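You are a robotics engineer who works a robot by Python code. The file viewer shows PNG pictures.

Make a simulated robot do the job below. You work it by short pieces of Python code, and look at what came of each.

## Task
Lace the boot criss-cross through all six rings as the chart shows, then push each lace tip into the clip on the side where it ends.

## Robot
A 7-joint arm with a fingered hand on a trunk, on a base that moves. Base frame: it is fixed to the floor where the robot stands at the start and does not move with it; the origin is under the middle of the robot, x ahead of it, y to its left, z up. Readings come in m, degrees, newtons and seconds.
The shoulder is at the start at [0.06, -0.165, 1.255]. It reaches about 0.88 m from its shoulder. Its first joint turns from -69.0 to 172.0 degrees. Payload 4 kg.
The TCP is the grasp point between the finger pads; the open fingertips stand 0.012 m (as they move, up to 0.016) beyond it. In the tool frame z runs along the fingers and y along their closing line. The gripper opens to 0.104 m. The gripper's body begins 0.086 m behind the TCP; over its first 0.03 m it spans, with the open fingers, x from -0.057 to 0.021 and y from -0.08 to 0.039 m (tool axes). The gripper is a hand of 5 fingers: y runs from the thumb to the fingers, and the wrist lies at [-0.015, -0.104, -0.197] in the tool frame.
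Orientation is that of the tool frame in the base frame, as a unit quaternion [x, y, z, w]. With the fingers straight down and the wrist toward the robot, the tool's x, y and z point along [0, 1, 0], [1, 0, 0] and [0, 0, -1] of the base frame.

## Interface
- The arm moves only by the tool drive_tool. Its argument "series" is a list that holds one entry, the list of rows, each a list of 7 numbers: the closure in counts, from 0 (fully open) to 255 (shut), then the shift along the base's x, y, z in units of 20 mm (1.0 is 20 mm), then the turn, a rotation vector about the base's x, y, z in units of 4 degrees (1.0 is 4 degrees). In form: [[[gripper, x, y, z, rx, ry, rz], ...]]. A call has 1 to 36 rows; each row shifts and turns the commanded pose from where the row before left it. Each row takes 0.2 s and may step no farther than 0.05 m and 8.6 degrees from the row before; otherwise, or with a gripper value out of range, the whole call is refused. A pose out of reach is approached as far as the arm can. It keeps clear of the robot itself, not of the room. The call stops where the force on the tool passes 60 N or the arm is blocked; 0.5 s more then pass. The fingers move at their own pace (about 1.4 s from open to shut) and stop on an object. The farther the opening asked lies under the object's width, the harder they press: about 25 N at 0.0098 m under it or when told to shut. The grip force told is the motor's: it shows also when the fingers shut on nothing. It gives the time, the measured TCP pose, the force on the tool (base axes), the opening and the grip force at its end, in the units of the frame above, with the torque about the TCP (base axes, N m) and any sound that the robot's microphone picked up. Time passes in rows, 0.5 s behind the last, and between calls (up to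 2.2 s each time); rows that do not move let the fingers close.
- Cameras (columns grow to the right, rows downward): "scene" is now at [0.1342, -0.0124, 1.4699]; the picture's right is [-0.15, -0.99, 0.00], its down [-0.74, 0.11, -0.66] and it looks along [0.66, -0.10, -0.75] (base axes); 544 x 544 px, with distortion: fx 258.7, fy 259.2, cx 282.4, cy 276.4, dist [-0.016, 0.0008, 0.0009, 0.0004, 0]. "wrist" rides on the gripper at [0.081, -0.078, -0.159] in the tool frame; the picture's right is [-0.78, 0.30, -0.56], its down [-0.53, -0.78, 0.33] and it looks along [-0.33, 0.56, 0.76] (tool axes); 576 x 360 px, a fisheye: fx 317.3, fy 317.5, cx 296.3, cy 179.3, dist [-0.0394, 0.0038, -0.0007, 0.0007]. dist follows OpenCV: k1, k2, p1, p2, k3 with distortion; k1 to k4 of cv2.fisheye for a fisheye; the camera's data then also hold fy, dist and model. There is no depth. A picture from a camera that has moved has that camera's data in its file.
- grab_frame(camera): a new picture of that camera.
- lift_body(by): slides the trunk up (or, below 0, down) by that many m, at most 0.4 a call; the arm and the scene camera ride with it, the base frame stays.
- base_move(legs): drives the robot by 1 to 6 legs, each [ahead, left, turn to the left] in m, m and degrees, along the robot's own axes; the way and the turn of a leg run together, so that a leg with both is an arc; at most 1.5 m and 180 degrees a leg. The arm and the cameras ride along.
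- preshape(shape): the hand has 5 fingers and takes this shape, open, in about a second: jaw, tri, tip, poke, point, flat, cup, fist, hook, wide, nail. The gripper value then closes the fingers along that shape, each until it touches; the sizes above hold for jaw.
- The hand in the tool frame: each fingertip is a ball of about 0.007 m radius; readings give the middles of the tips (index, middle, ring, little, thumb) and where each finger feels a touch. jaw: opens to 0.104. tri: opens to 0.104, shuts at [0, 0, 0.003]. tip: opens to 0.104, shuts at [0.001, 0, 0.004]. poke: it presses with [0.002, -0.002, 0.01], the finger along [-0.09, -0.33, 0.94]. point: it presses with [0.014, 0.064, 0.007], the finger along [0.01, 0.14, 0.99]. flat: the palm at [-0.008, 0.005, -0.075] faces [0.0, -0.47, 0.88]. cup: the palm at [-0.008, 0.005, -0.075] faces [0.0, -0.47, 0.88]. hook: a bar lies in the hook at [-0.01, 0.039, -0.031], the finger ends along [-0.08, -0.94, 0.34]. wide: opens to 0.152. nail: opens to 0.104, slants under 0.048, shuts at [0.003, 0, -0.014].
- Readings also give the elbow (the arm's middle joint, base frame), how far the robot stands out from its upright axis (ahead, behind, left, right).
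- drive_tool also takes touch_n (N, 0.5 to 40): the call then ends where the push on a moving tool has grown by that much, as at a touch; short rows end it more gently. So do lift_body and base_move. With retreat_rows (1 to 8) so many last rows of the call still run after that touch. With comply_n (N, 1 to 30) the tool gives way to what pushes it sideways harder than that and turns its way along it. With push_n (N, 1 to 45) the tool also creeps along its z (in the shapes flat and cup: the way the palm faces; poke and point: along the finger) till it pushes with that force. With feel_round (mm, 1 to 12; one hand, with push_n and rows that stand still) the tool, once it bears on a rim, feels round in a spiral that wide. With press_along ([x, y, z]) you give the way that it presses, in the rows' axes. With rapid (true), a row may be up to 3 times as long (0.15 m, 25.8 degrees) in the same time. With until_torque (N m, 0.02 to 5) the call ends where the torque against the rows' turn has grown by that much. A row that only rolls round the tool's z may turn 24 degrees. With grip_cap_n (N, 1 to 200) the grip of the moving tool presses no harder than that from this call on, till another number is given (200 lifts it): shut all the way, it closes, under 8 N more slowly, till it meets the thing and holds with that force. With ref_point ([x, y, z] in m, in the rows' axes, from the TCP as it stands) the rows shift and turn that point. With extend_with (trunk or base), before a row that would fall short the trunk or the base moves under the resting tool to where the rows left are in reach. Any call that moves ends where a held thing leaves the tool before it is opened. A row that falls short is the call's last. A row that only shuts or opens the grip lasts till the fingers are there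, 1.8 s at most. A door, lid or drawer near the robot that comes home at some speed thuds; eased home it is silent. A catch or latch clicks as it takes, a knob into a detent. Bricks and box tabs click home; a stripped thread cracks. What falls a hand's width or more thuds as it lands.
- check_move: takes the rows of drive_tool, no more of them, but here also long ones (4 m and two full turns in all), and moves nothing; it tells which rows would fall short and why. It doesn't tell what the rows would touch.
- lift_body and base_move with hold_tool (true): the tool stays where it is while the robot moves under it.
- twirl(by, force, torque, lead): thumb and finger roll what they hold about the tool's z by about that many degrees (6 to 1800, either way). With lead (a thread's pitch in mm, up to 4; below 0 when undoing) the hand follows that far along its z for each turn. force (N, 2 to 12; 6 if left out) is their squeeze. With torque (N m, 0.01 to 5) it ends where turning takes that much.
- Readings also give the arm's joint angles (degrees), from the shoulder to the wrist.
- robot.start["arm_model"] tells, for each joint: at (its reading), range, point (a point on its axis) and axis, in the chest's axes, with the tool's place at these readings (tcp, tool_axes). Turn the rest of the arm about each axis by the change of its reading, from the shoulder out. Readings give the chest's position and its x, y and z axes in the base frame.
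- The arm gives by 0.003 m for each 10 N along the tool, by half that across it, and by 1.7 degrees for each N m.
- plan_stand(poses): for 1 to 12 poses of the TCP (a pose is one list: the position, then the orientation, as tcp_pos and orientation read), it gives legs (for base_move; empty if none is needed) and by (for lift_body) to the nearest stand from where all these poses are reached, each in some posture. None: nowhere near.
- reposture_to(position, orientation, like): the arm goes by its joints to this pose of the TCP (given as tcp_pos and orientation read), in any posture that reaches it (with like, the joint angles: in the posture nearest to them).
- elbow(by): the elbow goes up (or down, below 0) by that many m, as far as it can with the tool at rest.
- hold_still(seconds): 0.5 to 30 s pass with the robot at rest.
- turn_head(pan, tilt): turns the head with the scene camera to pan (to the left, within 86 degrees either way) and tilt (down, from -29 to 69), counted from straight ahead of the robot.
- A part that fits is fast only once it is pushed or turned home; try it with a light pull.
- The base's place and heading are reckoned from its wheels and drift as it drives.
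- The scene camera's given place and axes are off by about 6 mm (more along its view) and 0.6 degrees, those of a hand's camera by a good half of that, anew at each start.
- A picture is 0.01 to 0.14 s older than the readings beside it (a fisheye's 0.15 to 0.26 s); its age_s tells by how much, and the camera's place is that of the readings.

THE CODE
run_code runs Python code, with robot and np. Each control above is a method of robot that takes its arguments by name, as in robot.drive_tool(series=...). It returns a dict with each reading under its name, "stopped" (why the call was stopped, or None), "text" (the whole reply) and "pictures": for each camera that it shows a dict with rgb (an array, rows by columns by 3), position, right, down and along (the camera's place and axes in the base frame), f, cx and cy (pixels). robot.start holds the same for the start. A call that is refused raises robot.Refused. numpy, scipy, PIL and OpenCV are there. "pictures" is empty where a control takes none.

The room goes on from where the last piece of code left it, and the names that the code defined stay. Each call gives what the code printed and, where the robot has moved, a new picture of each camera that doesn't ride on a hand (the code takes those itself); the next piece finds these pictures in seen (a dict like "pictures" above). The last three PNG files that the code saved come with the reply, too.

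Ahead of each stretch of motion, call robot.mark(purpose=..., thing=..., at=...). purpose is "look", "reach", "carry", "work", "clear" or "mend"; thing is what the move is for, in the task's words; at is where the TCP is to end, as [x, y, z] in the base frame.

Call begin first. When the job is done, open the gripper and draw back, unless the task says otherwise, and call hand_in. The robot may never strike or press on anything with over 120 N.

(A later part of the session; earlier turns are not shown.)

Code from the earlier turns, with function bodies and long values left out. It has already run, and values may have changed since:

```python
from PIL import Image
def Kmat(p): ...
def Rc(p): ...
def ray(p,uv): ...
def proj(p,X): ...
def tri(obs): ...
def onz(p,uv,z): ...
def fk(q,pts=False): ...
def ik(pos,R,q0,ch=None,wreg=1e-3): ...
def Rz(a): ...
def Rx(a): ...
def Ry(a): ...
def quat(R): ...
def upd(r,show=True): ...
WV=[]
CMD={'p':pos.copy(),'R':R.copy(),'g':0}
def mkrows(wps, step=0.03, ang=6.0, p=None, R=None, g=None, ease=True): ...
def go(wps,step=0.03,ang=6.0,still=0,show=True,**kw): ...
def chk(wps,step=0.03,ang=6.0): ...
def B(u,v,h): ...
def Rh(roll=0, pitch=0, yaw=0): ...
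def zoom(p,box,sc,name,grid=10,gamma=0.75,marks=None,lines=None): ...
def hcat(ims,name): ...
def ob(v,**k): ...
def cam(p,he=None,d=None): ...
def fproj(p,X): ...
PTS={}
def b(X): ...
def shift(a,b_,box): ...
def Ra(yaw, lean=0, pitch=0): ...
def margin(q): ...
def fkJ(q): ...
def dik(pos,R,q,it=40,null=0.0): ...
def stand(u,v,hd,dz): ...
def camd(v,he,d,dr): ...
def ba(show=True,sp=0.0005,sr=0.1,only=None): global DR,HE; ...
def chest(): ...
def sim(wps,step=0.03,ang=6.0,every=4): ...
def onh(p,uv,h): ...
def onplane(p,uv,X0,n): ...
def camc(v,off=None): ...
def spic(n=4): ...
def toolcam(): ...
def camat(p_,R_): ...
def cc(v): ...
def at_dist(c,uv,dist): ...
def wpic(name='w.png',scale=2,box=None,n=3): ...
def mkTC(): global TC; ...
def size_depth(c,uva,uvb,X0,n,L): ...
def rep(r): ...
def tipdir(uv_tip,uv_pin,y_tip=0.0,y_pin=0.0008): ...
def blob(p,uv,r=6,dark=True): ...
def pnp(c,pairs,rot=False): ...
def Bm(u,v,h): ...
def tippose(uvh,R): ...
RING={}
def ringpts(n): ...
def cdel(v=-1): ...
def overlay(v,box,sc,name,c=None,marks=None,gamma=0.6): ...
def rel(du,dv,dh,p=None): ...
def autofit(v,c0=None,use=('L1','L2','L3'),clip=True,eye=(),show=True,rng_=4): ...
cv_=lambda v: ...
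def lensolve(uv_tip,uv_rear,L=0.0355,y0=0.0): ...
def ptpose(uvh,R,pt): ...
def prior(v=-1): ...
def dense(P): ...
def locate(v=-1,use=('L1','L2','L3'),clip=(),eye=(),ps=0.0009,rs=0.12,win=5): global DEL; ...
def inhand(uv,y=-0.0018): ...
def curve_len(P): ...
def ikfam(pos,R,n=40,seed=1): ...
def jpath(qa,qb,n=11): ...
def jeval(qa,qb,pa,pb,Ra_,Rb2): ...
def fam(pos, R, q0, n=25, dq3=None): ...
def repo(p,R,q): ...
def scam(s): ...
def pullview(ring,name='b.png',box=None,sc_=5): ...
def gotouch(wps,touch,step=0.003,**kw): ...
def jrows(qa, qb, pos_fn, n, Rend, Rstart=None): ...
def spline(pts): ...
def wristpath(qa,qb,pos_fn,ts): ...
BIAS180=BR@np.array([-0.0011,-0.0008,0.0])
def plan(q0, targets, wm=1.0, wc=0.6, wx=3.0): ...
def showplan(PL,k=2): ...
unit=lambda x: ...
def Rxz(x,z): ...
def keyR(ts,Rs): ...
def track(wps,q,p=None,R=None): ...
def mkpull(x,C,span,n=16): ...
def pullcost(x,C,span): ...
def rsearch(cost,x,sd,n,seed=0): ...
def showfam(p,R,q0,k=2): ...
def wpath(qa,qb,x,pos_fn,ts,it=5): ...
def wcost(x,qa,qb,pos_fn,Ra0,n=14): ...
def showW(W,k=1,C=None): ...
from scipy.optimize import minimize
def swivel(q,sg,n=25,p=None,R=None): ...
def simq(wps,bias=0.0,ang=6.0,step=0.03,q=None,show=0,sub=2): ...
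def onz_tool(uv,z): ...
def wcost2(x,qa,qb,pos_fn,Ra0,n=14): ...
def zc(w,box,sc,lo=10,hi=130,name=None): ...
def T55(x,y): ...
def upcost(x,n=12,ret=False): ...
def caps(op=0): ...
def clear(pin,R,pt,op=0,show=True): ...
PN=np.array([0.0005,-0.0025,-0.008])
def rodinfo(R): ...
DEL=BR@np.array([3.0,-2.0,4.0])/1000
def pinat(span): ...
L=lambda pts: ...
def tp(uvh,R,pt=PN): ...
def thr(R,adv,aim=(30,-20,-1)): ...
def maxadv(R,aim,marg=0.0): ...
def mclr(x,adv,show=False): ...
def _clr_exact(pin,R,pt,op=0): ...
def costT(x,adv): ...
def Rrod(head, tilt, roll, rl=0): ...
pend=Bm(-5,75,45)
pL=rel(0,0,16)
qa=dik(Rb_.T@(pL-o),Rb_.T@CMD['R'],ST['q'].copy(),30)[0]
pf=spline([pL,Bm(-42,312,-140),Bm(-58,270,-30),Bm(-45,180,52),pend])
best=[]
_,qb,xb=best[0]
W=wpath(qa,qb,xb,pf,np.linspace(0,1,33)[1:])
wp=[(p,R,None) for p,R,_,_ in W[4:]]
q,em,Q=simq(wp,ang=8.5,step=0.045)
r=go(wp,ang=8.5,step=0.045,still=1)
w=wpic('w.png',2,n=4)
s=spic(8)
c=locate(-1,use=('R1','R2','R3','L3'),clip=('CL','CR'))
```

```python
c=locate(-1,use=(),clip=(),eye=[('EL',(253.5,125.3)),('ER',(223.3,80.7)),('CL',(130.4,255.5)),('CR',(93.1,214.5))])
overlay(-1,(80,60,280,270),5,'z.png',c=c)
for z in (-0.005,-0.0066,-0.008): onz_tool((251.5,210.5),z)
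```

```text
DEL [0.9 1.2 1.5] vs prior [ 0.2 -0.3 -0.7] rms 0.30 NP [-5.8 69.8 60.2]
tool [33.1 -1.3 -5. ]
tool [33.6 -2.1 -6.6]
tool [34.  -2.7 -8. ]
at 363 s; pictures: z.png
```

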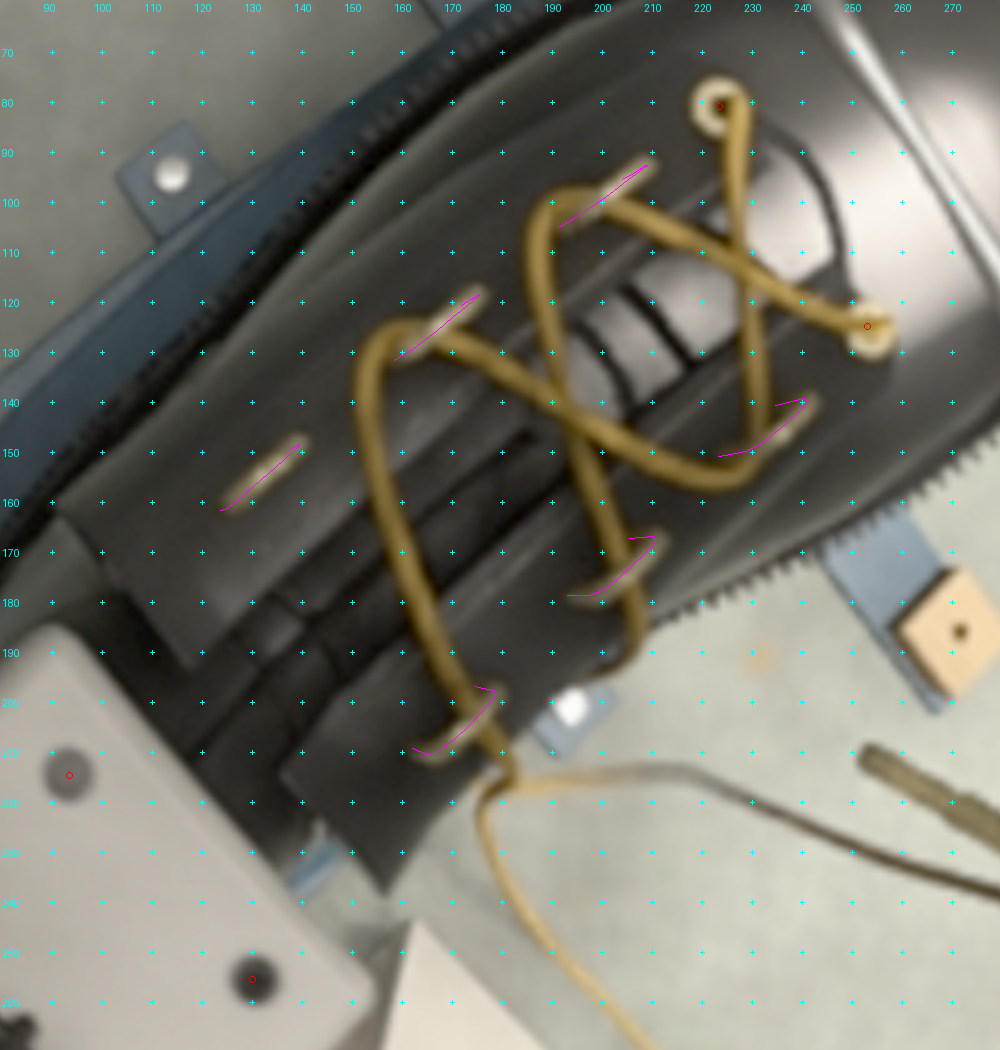

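```python
Tp=np.array([0.0337,-0.0023,-0.007])
Re=Ra(191,-21,15);print(rodinfo(Re))
aim=(29.8,-20,0.3)
pinE,ptE=thr(Re,-7,aim);print(pinE,ptE)
cur=b(CMD['p']+DEL+CMD['R']@PN);print(cur)
mid=pinE+np.array([-6,16,15])
for x in (mid,(mid+pinE)/2,pinE,thr(Re,0,aim)[0],thr(Re,4,aim)[0],thr(Re,8,aim)[0]): clear(x,Re,PN,0)
wp=[ptpose(mid,Re,PN)+(0.014,),ptpose(pinE+np.array([0,1,2]),Re,PN)+(0.007,)]
print(simq(wp,show=1)[1])
```

```text
(np.float64(163.7), np.float64(19.2))
[19.1722 16.4577 13.5359] [ 27.9501 -13.6541   2.6039]
[-3.1363 74.0433 54.5633]
[13.2 32.5 28.5] {}
[16.2 24.5 21. ] {}
[19.2 16.5 13.5] {}
[21.  10.1 11.2] {}
[22.1  6.5  9.9] {}
[23.1  2.9  8.6] {'clip': (3.2, 'thumb1'), 'R2': (2.2, 'index1')}
0 e0.0000 [  90   52 -114   83  -69   85    7] [-1. 65. 39.] elb [-207.  -88.  380.]
1 e0.0000 [  89   52 -114   80  -68   85    4] [ 3. 55. 32.] elb [-208.  -88.  376.]
2 e0.0000 [  88   52 -114   76  -67   86    0] [ 7. 44. 26.] elb [-207.  -88.  371.]
3 e0.0000 [  87   51 -113   73  -66   86   -3] [11. 34. 19.] elb [-207.  -87.  367.]
4 e0.0000 [  86   51 -114   72  -66   86   -4] [13. 29. 15.] elb [-205.  -86.  364.]
5 e0.0000 [  86   51 -114   70  -66   86   -6] [15. 24. 11.] elb [-204.  -84.  362.]
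6 e0.0000 [  85   50 -114   68  -66   86   -7] [17. 19.  6.] elb [-203.  -83.  359.]
1.6101182764052443e-10
at 363 s; pictures: none, as the robot has not moved
```

```python
robot.mark(purpose='work',thing='thread the tip through the top right ring',at=ptpose(thr(Re,19,aim)[0],Re,PN)[0].tolist())
r=go(wp,still=1);rep(r)
w=wpic('w.png',2,n=6)
s=spic(8);zoom(s,(330,270,420,360),10,'s.png',grid=20)
overlay(-1,(170,130,330,290),6,'z.png',gamma=0.5)
```

```text
t 365.2 stop None p [0.7421, -0.0301, 0.9947] F [0.5, 0.6, -0.4] w 0.0 g 2.6 q [85.1, 51.1, -112.8, 69.4, -66.9, 86.0, -7.0] elb [0.5389, -0.1695, 1.3447]
  err mm [-0.2  0.8  1.9] deg [ 0.07 -0.26  0.72]
    moment: [0.02, 0.02, 0.01]
    width: 0.0
    grasp_force: 2.6
    fingertips: [[0.004, 0.0044, -0.0132], [-0.0079, -0.0042, -0.0529], [-0.0248, -0.0064, -0.06], [-0.0373, -0.007, -0.0664], [0.0017, -0.0102, -0.015]]
    touch: [[0.0005, -0.0009, -0.008], -, -, -, [0.0012, -0.0048, -0.0091]]
WV 135 given-cmd [0.3 2.3 0.8]
at 365 s; pictures: scene, w.png, s.png, z.png
```

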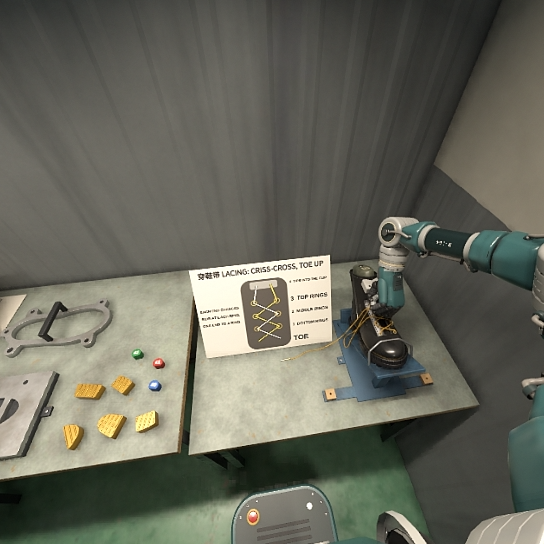

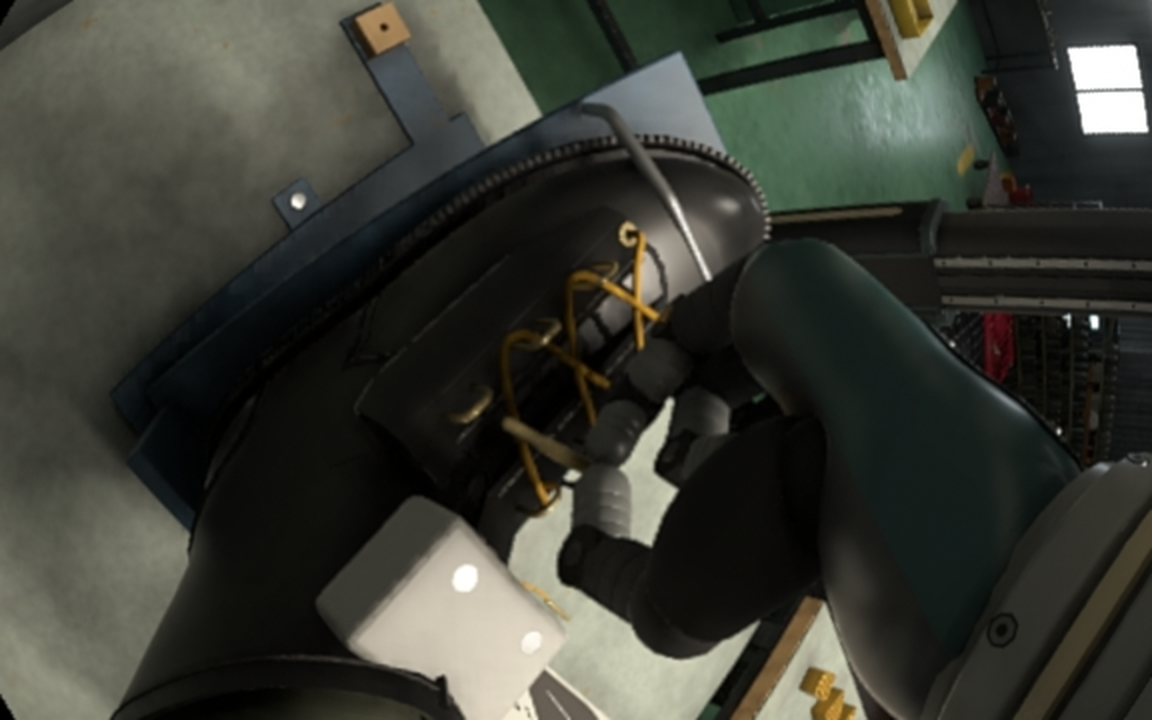

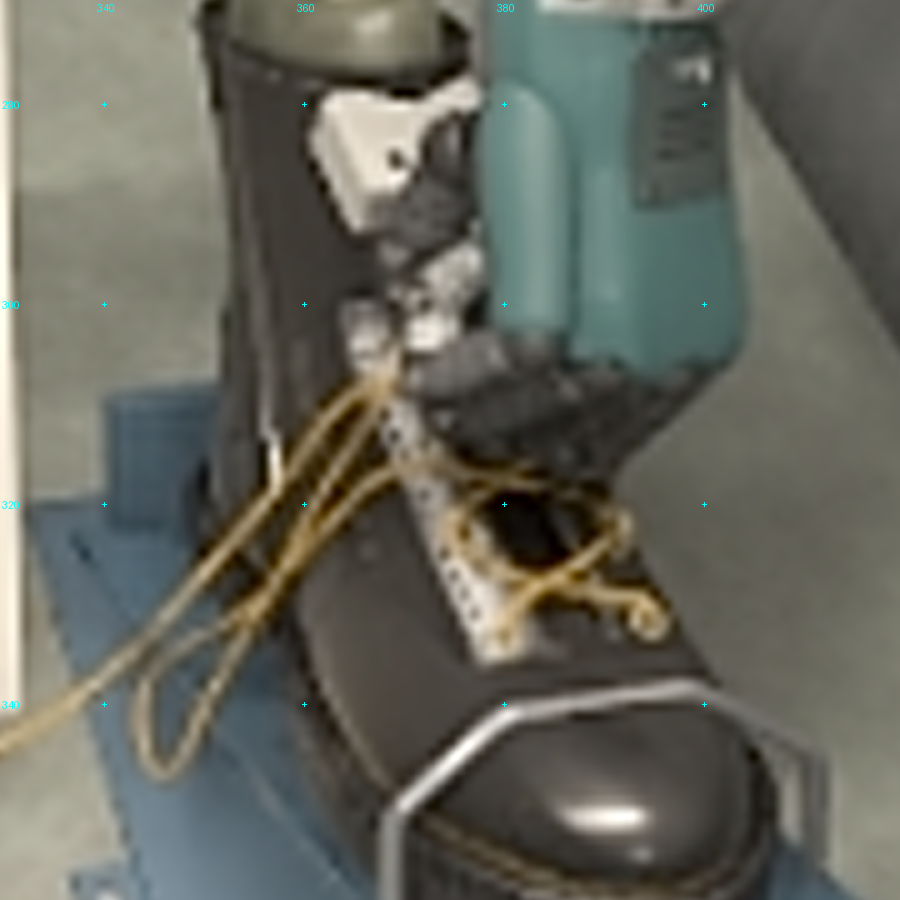

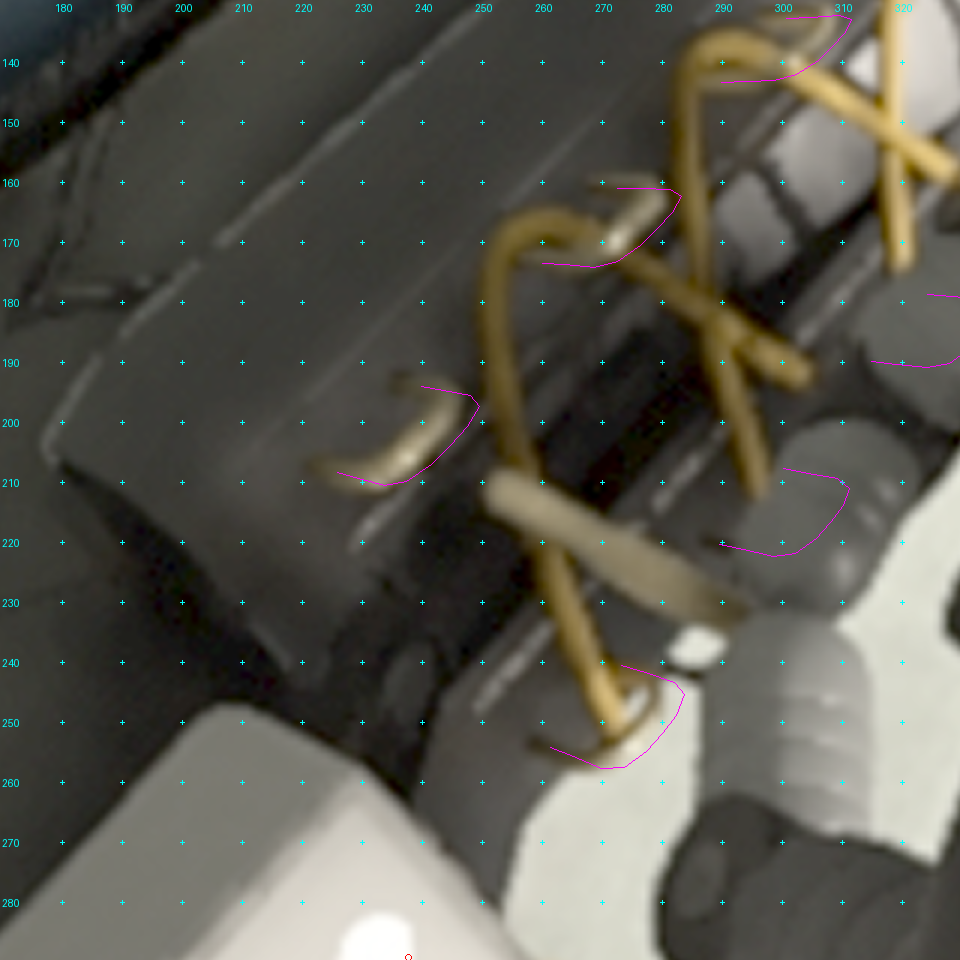

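```python
I1=zoom(w,(210,265,290,340),8,None,gamma=1.3);I2=zoom(w,(290,100,340,175),8,None,gamma=0.7);hcat([I1,I2],'z2.png')
def hole(w,uv,r=10):
    x,y=int(round(uv[0])),int(round(uv[1]));im=w['rgb'][y-r:y+r+1,x-r:x+r+1].astype(float).mean(2);bg=np.median(np.r_[im[0],im[-1],im[:,0],im[:,-1]])
    dd=np.abs(im-bg);m=np.clip((dd/np.percentile(dd,90)-0.35)/0.3,0,1);yy,xx=np.mgrid[-r:r+1,-r:r+1];m*=np.hypot(xx,yy)<r-0.5
    return np.array([x+(m*xx).sum()/m.sum(),y+(m*yy).sum()/m.sum()])
print(hole(w,(232.7,289)),hole(w,(265.5,321),8))
```

```text
[232.2354 288.8118] [265.3172 320.4997]
at 365 s; pictures: z2.png
```

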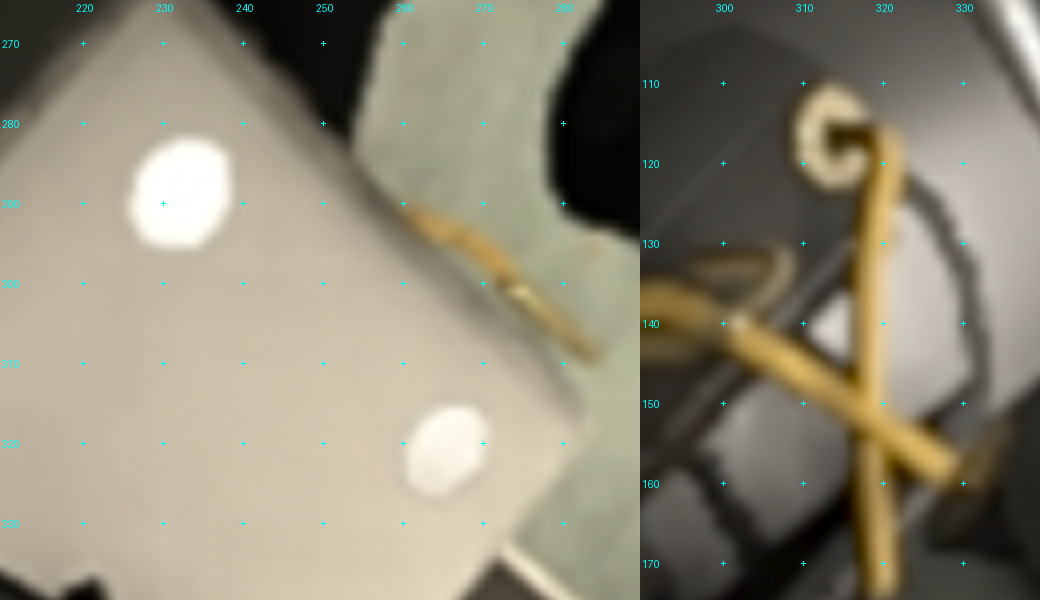

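```python
cands=[]
for i,p in enumerate(WV):
    if 'cmd' not in p: continue
    try:
        cam=p.get('c',p);X=PTS['CR'];dd=np.linalg.norm(cam['position']-X);uv=fproj(cam,np.array([PTS['CL'],PTS['CR']]));
        if (uv[:,0]>20).all() and (uv[:,0]<330).all() and (uv[:,1]>20).all() and (uv[:,1]<340).all(): cands.append((i,round(dd*1000),np.round(b(cam['position'])).astype(int).tolist(),np.round(uv.mean(0)).astype(int).tolist()))
    except Exception as e: pass
for c_ in cands: print(c_)
```

```text
(4, 249, [-73, 115, 200], [168, 87])
(16, 242, [-105, -15, 209], [308, 109])
(55, 301, [-166, -22, 228], [170, 153])
(56, 216, [-66, 94, 170], [296, 107])
(89, 137, [72, -50, 174], [156, 313])
(110, 202, [-72, 120, 96], [312, 141])
(134, 157, [61, -28, 198], [112, 235])
(135, 134, [86, -94, 149], [251, 306])
at 365 s; pictures: none, as the robot has not moved
```

```python
ims=[]
for i in (4,56,89,110,134,135):
    p=WV[i];cam=p.get('c',p);uv=fproj(cam,Bm(72,0,35))[0];dd=np.linalg.norm(cam['position']-PTS['CR']);hw=int(317*0.04/dd)
    I=zoom(p,(uv[0]-hw,uv[1]-hw,uv[0]+hw,uv[1]+hw),6,None,grid=0,gamma=0.9).resize((560,560),Image.LANCZOS);ims.append(I)
hcat(ims[:3],'a.png');hcat(ims[3:],'b.png')
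```

```text
at 365 s; pictures: a.png, b.png
```

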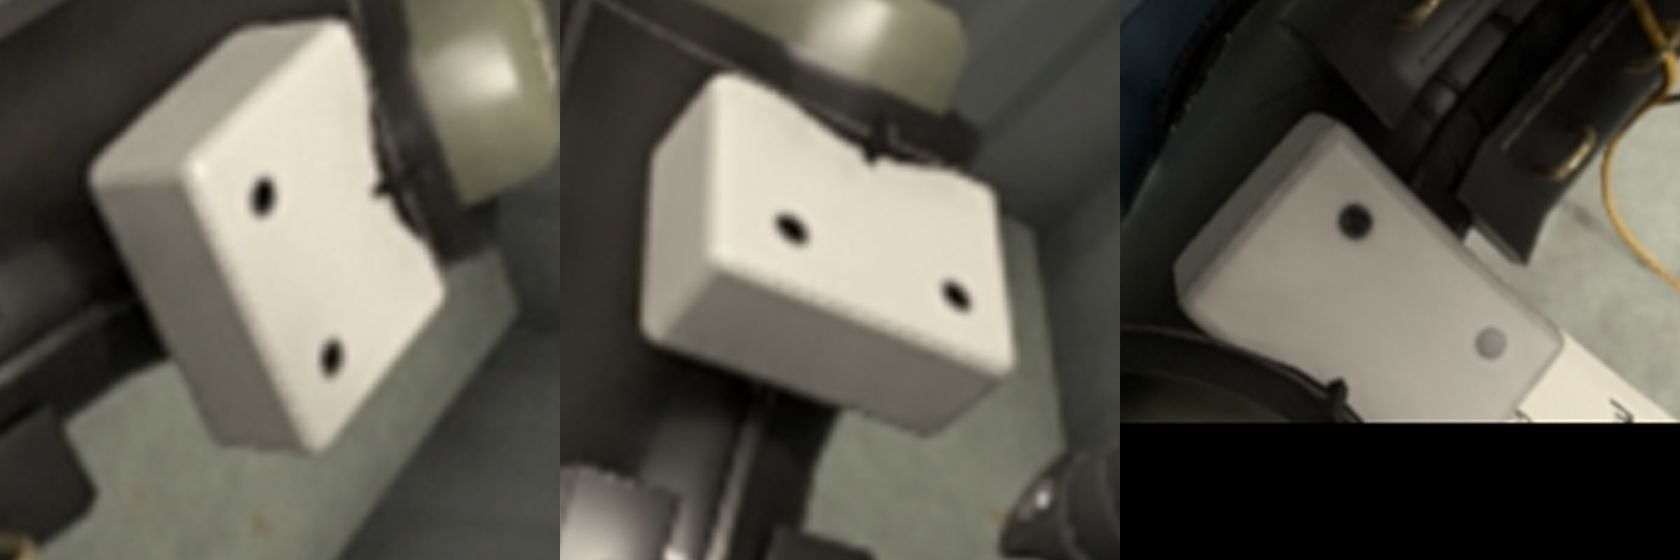

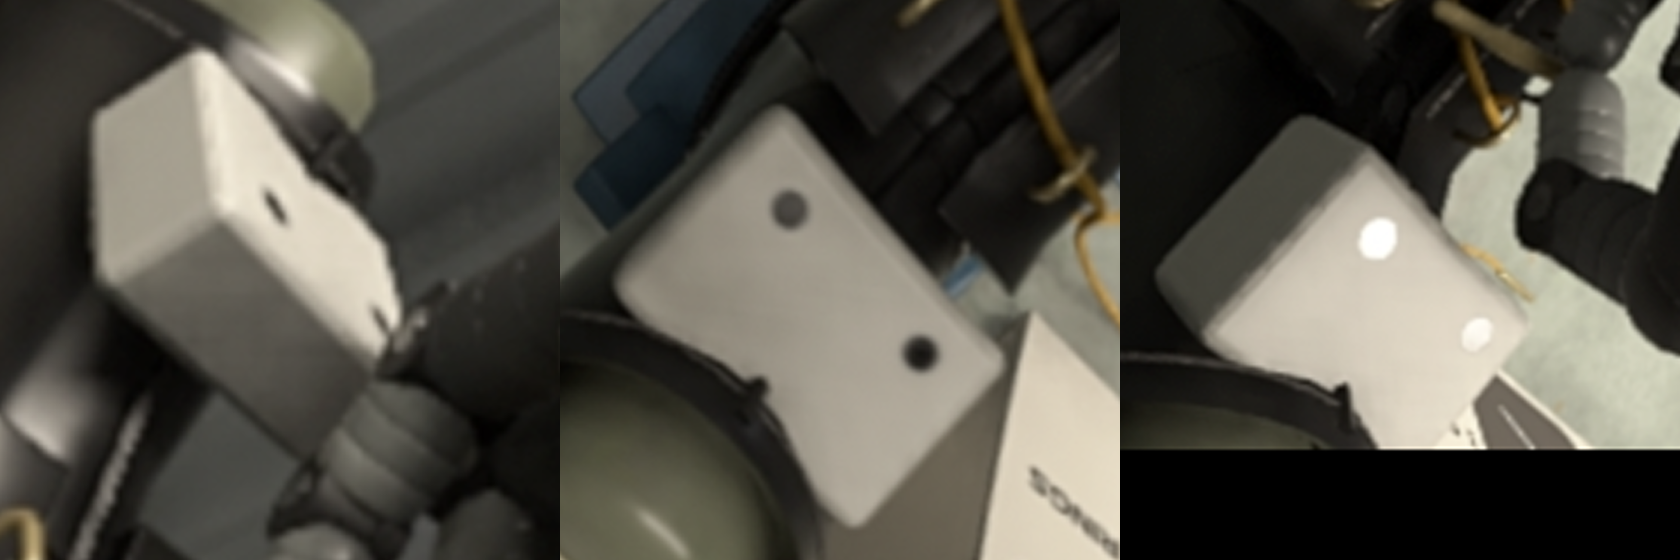

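```python
def ringpair(w,n,off,c0):
    Xc=RING[n].mean(0);return (Xc,fproj(c0,Xc)[0]+np.array(off))
c=locate(-1,use=(),eye=[('ER',(313.8,116.5)),('CL',(265.3,320.5)),('CR',(232.2,288.8))])
ptw=CMD['p']+DEL+CMD['R']@Tp;print('point',np.round(b(ptw),1),'pin',np.round(b(CMD['p']+DEL+CMD['R']@PN),1))
overlay(-1,(200,150,310,270),9,'z.png',c=c,gamma=0.5,marks=[fproj(c,ptw)[0],fproj(c,Bm(*aim))[0]])
```

```text
DEL [-0.5  2.5  2.5] vs prior [0.4 1.  1.7] rms 0.28 NP [15.3 14.1 21.8]
point [ 26.6 -11.3   5.6] pin [17.8 18.8 16.5]
at 365 s; pictures: z.png
```

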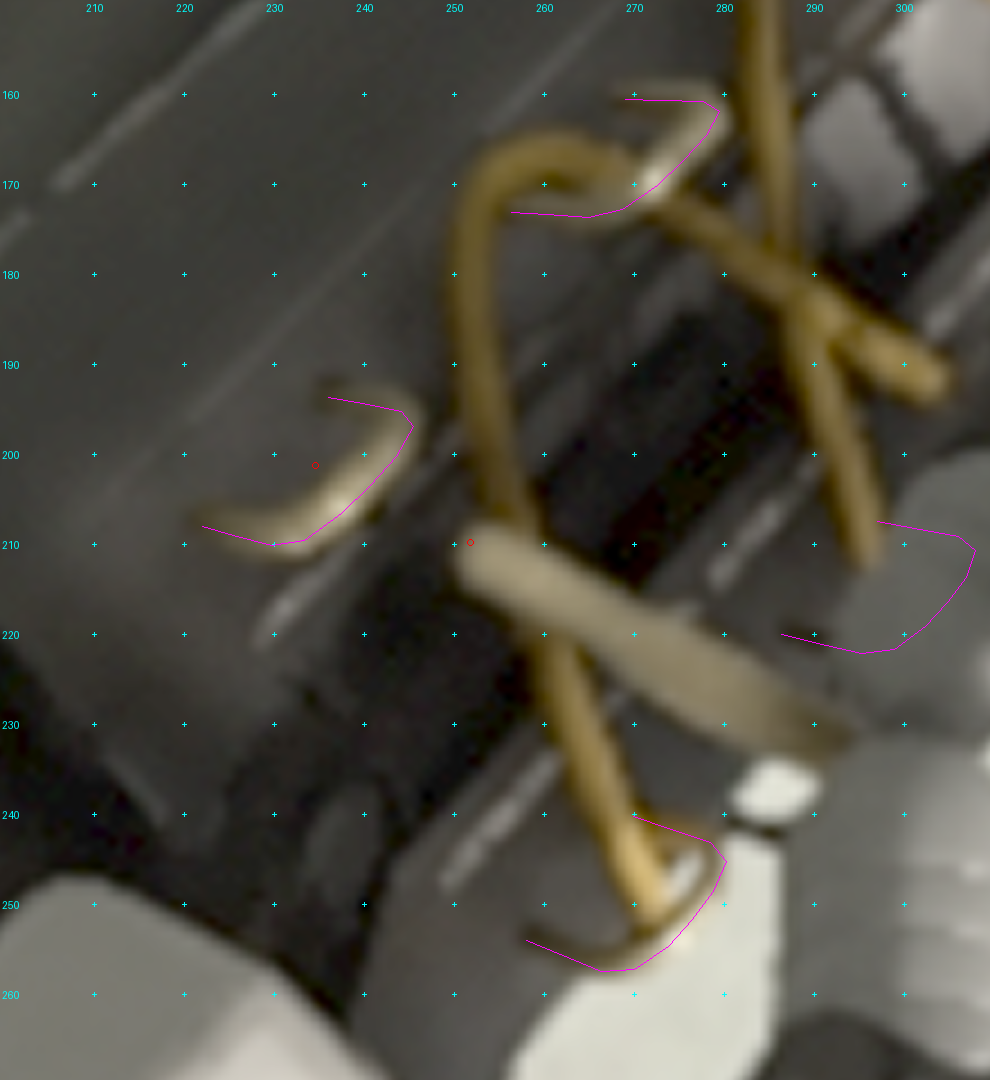

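```python
Tp=onz_tool((250.4,210.3),-0.007)
aim=(29.8,-20,-0.3)
Re2=Ra(186,-20,17);print(rodinfo(Re2))
a=thr(Re,-5,aim)[0];a2=thr(Re2,5,aim)[0];clear(a,Re,PN);clear(a2,Re2,PN)
r=go([ptpose(a,Re,PN)+(0.004,),ptpose(a2,Re2,PN)+(0.003,)],still=2);rep(r)
w=wpic(None,n=6)
c=locate(-1,use=(),eye=[(n,hole(w,fproj(cdel(),PTS[n])[0],9)) for n in ('CL','CR')])
ptw=CMD['p']+DEL+CMD['R']@Tp;print('point',np.round(b(ptw),1),'pin',np.round(b(CMD['p']+DEL+CMD['R']@PN),1))
overlay(-1,(200,160,320,280),8,'z.png',c=c,gamma=0.5,marks=[fproj(c,ptw)[0],fproj(c,Bm(*aim))[0]])
zc(w,(230,185,300,245),14,name='z2.png')
```

```text
tool [34.3 -2.5 -7. ]
(np.float64(167.7), np.float64(19.0))
[19.3 15.2 12.4] {}
[24.   6.7  9.1] {'clip': (3.8, 'thumb0')}
t 366.9 stop None p [0.7508, -0.0398, 0.9883] F [0.7, -0.3, 0.0] w 0.0 g 2.8 q [83.9, 52.3, -111.9, 67.8, -65.8, 83.3, -5.3] elb [0.5353, -0.1815, 1.3454]
  err mm [-0.4  1.5  2.9] deg [ 0.07 -0.06  0.56]
    mean force: [0.07, 0.23, -0.15]
    moment: [0.02, 0.02, 0.01]
    width: 0.0
    grasp_force: 2.8
    fingertips: [[0.004, 0.0044, -0.0132], [-0.0079, -0.0042, -0.0529], [-0.0248, -0.0064, -0.06], [-0.0373, -0.007, -0.0664], [0.0017, -0.0102, -0.015]]
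    touch: [[0.0001, -0.0011, -0.008], -, -, -, [0.0012, -0.0049, -0.0087]]
WV 136 given-cmd [0.9 2.1 2.7]
DEL [0.7 0.8 1.8] vs prior [ 1.  -0.4 -0.9] rms 0.35 NP [22.1  0.5 13.6]
point [ 32.  -26.3  -2.6] pin [25.2  5.   8.4]
at 367 s; pictures: scene, z.png, z2.png
```

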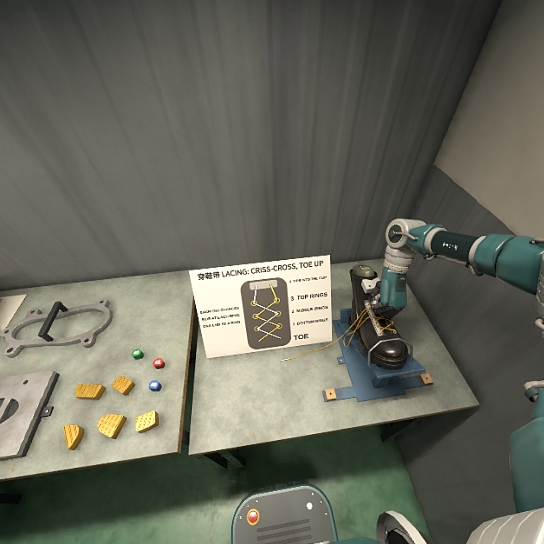

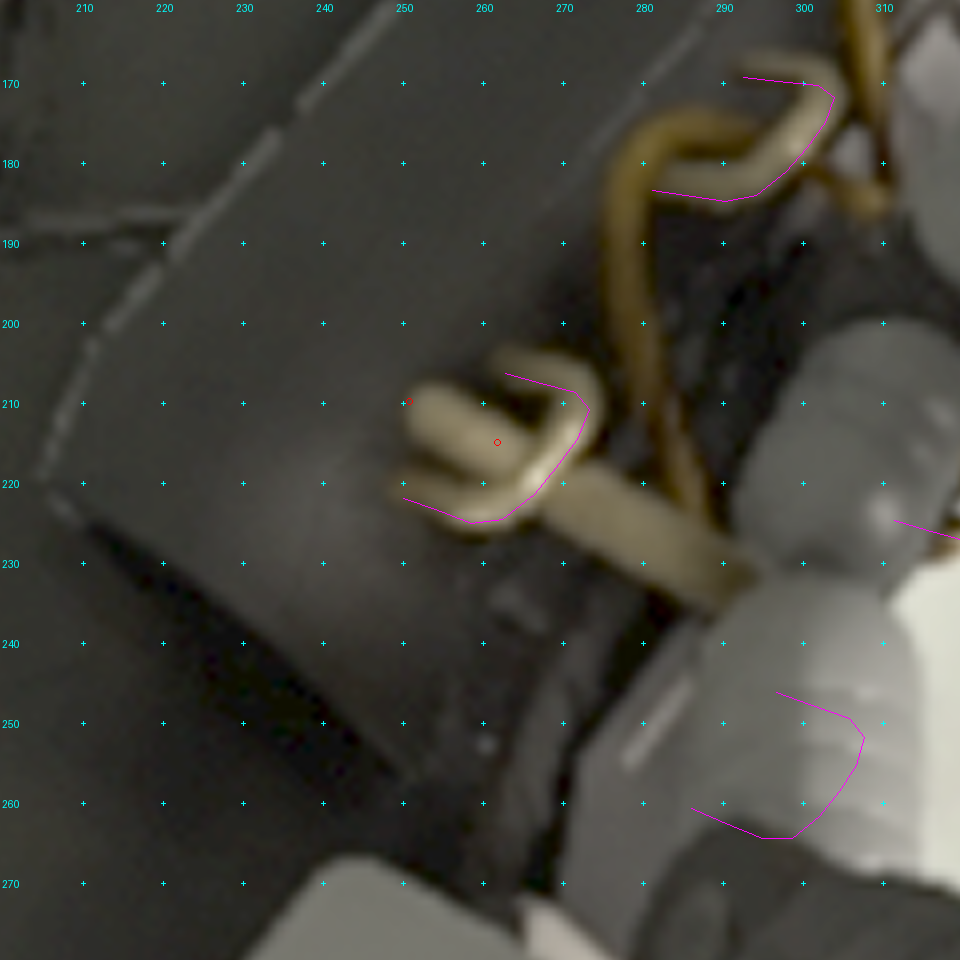

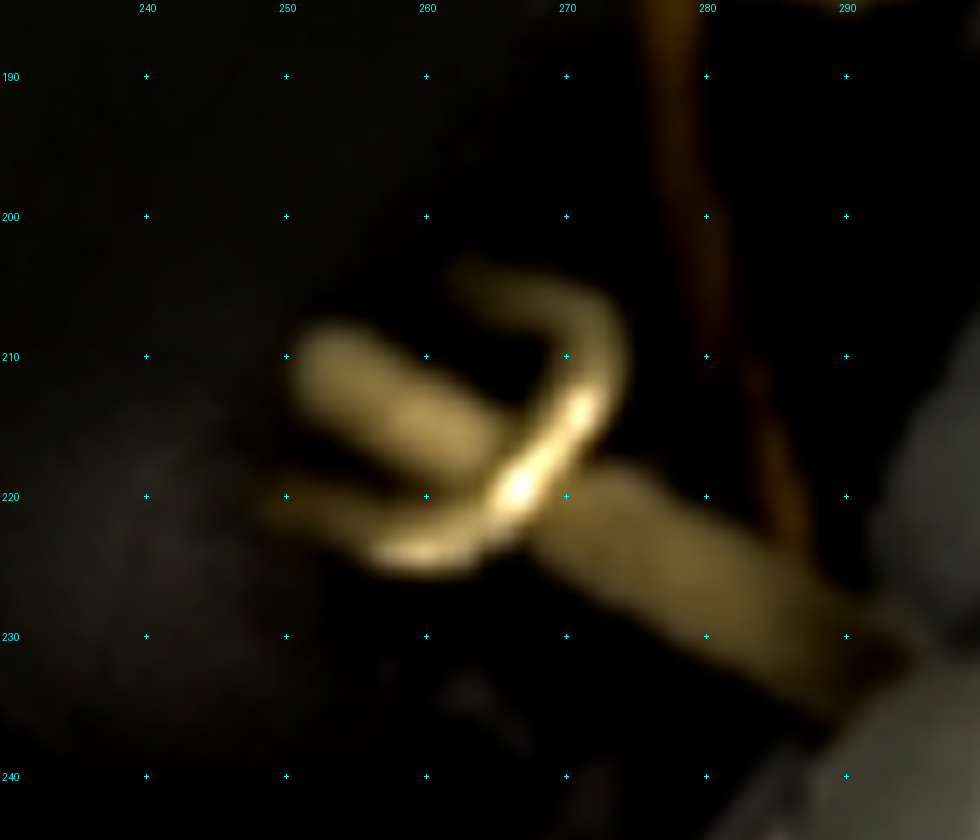

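```python
for adv in (19,20.5):
  for x0 in ([166,-15,22,29,2],):
    o_=minimize(costT,x0,args=(adv,),method='Nelder-Mead',options=dict(maxfev=500,xatol=0.1,fatol=0.01,initial_simplex=np.array(x0)+np.vstack([np.zeros(5),np.diag([5,5,4,1,1])])))
    print(adv,np.round(o_.x,1),round(o_.fun,2),rodinfo(Ra(*o_.x[:3])),end=' ');mclr(o_.x,adv,True)
seq=[([178,-18,19.5,29.6,0.2],9),([171,-15,21,29.2,0.8],13),([167,-12.5,21.5,29,1.3],17),([167,-12,21.5,29,1.3],21)]
for x,adv in seq:
    v,pin_,pt_,R_=mclr(x,adv,True);print('     pt',np.round(pt_,1),rodinfo(R_))
wp=[ptpose(mclr(x,adv)[1],Ra(*x[:3]),PN)+(0.003,) for x,adv in seq]
print(simq(wp,show=2,ang=3)[1])
```

```text
19 [159.7 -18.9  25.3  28.5   2.4] -2.99 (np.float64(-170.8), np.float64(27.2)) [30.6 -7.   9.2] {'R3': (3.2, 'thumb0')}
20.5 [165.6 -11.9  24.   28.5   2.4] -1.9 (np.float64(-172.4), np.float64(18.2)) [30.2 -7.4  6.6] {'clip': (2.9, 'thumb0'), 'stay': (2.7, 'index0'), 'R2': (3.5, 'index0'), 'R3': (2.2, 'thumb0')}
[27.6  3.4  8.4] {'clip': (1.9, 'thumb0')}
     pt [ 30.3 -28.5  -2.8] (np.float64(175.0), np.float64(19.2))
[30.  -0.3  7.5] {'clip': (1.1, 'thumb0')}
     pt [ 28.7 -32.3  -3.4] (np.float64(-177.8), np.float64(18.8))
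[30.9 -4.1  6.5] {'clip': (0.9, 'thumb0'), 'stay': (3.9, 'index0')}
     pt [ 27.1 -36.1  -3.9] (np.float64(-173.2), np.float64(17.9))
[30.5 -7.8  5.2] {'clip': (1.3, 'thumb0'), 'stay': (2.4, 'index0'), 'R2': (2.7, 'index0'), 'R3': (1.0, 'thumb0')}
     pt [ 26.6 -39.9  -5. ] (np.float64(-173.0), np.float64(17.5))
1 e0.0000 [  83   54 -111   69  -65   80   -1] [26.  6. -1.] elb [-219.  -96.  354.]
3 e0.0000 [  83   55 -111   71  -64   77    4] [28.  4. -2.] elb [-226. -102.  355.]
5 e0.0000 [  83   57 -111   72  -64   75    8] [30.  2. -2.] elb [-231. -106.  355.]
7 e0.0000 [  83   57 -111   72  -64   73   12] [31. -2. -3.] elb [-234. -108.  356.]
9 e0.0000 [  83   57 -111   72  -64   73   12] [31. -6. -5.] elb [-234. -108.  356.]
6.353992343485321e-10
at 367 s; pictures: none, as the robot has not moved
```

```python
seq=[([177,-18,21,29.3,0.5],9),([170,-15,23,28.8,1.2],13),([166,-12,24,28.6,1.8],17)]
for x,adv in seq+[([166,-12,24,28.6,1.8],22)]: mclr(x,adv,True)
wp=[ptpose(mclr(x,adv)[1],Ra(*x[:3]),PN)+(0.003,) for x,adv in seq]
x=[166,-12,24,28.6,1.8]
r=go(wp,ang=3,still=2,touch_n=4);rep(r)
w=wpic(None,n=6)
try:
    c=locate(-1,use=(),eye=[(n,hole(w,fproj(cdel(),PTS[n])[0],9)) for n in ('CL','CR')])
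except Exception as e: print(e);c=cdel()
ptw=CMD['p']+DEL+CMD['R']@Tp;print('point',np.round(b(ptw),1),'pin',np.round(b(CMD['p']+DEL+CMD['R']@PN),1))
overlay(-1,(200,160,370,360),5,'z.png',c=c,gamma=0.5,marks=[fproj(c,ptw)[0]])
s=spic(8);zoom(s,(330,270,420,360),10,'s.png',grid=20)
```

```text
[27.4  3.4  8.8] {'clip': (2.8, 'thumb0')}
[29.7 -0.3  8.1] {'clip': (2.3, 'thumb0')}
[30.6 -4.1  7.1] {'clip': (2.4, 'thumb0'), 'stay': (3.5, 'index0')}
[30.  -8.8  5.5] {'clip': (3.0, 'thumb0'), 'stay': (1.6, 'index0'), 'R2': (1.9, 'index0'), 'R3': (0.5, 'thumb0')}
t 369.3 stop None p [0.7615, -0.0492, 0.9865] F [0.5, -0.2, 1.0] w 0.0 g 2.5 q [83.3, 58.9, -111.0, 75.1, -65.3, 69.9, 13.1] elb [0.5104, -0.2106, 1.3502]
  err mm [ 1.2 -0.2  2.4] deg [-0.06 -0.08  0.53]
    mean force: [0.03, -0.1, -0.01]
    moment: [0.0, 0.03, 0.0]
    width: 0.0
    grasp_force: 2.5
    fingertips: [[0.004, 0.0044, -0.0132], [-0.0079, -0.0042, -0.0529], [-0.0248, -0.0064, -0.06], [-0.0373, -0.007, -0.0664], [0.0017, -0.0102, -0.015]]
    touch: [[0.0016, -0.0001, -0.0083], -, -, -, [0.0012, -0.0049, -0.0089]]
WV 137 given-cmd [2.2 0.3 1.5]
DEL [ 2.1 -0.8  2.3] vs prior [ 1.1 -0.3  0.7] rms 0.98 NP [26.9 -8.6 12.3]
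point [ 28.  -37.7  -3. ] pin [32.  -5.7  7.5]
at 369 s; pictures: scene, z.png, s.png
```

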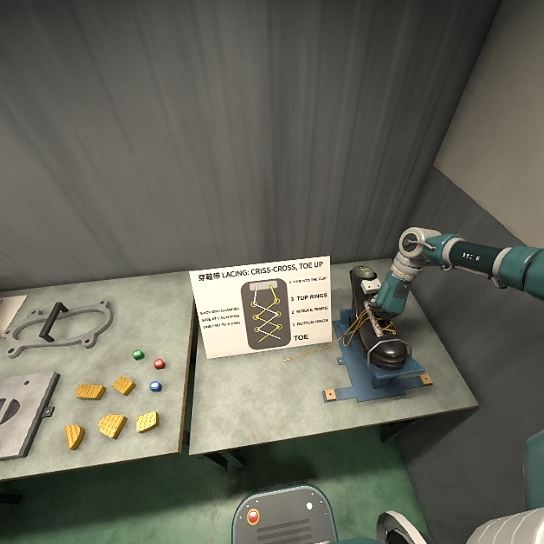

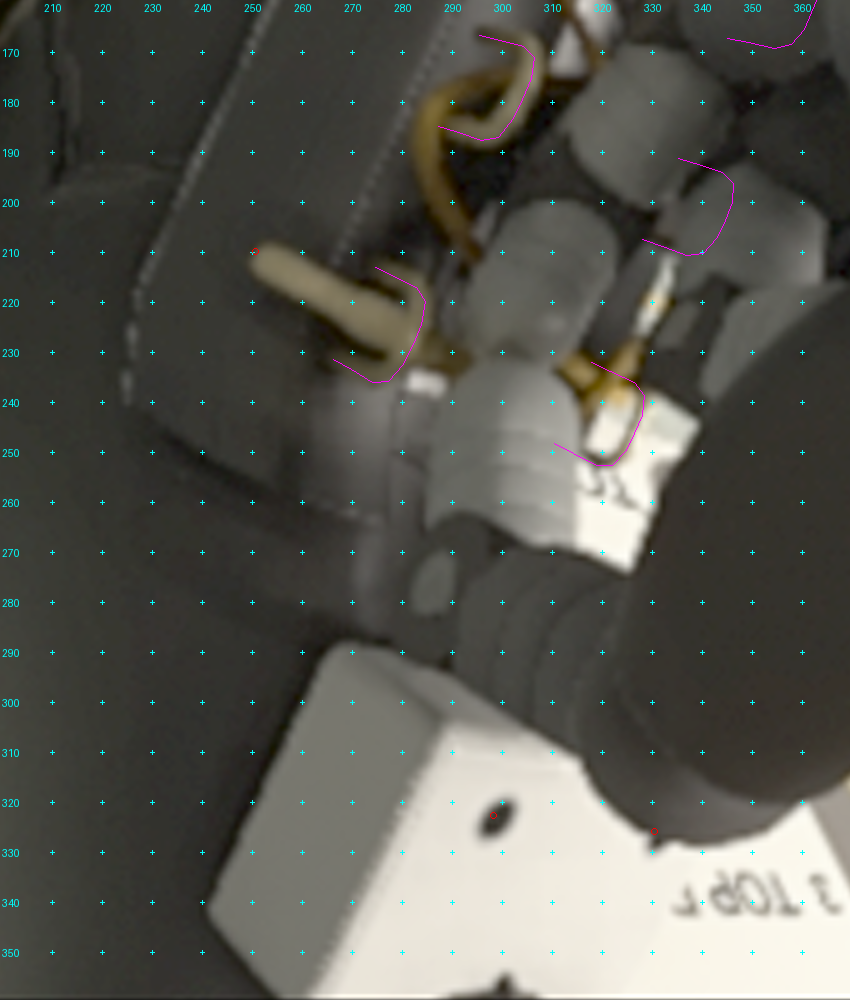

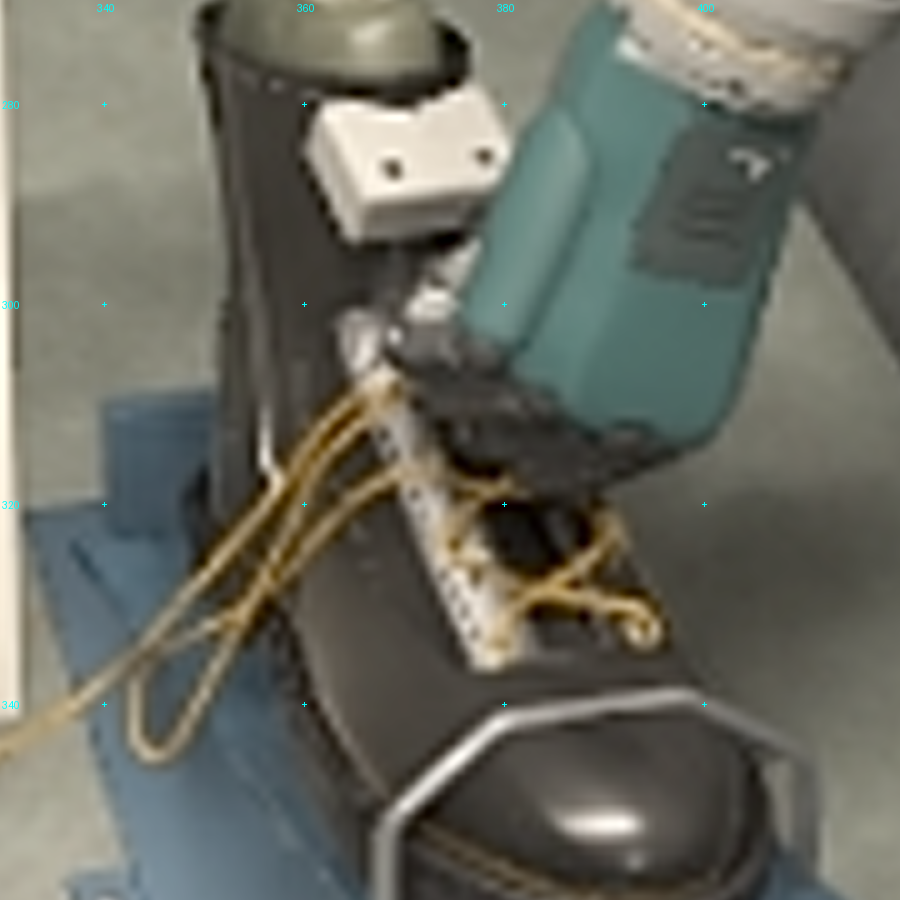

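```python
c=locate(-1,use=(),eye=[('CR',(298.6,323.0)),ringpair(w,'R2',(0.3,-0.3),c),ringpair(w,'R3',(0,-0.6),c)])
pin_=b(CMD['p']+DEL+CMD['R']@PN);print(pin_)
tg=np.array([30.8,-9.2,5.3]);clear(tg,CMD['R'],PN)
r=gotouch([ptpose(tg,CMD['R'],PN)],2.5,step=0.0015);rep(r);print(r['stopped'],b(CMD['p']+DEL+CMD['R']@PN))
w=wpic(None,n=6)
overlay(-1,(220,160,370,340),6,'z.png',gamma=0.5)
```

```text
DEL [ 2.3 -0.3  1.6] vs prior [1.2 0.2 0.1] rms 0.18 NP [27.1 -8.1 11.6]
[32.166  -5.2271  6.867 ]
[30.8 -9.2  5.3] {'clip': (2.2, 'thumb0'), 'stay': (1.4, 'index0'), 'R2': (1.7, 'index0'), 'R3': (0.0, 'index0')}
t 370.4 stop None p [0.7605, -0.055, 0.985] F [0.4, -0.4, 0.0] w 0.0 g 3.6 q [83.1, 59.1, -111.0, 74.9, -65.3, 69.9, 12.6] elb [0.5069, -0.2073, 1.3477]
    moment: [0.0, 0.01, -0.02]
    width: 0.0
    grasp_force: 3.6
    fingertips: [[0.004, 0.0044, -0.0132], [-0.0079, -0.0042, -0.0529], [-0.0248, -0.0064, -0.06], [-0.0373, -0.007, -0.0664], [0.0017, -0.0102, -0.015]]
    touch: [[0.0014, 0.0, -0.0074], -, -, -, [0.0013, -0.0052, -0.0091]]
None [30.8 -9.2  5.3]
WV 138 given-cmd [1.2 2.3 2.3]
at 370 s; pictures: scene, z.png
```

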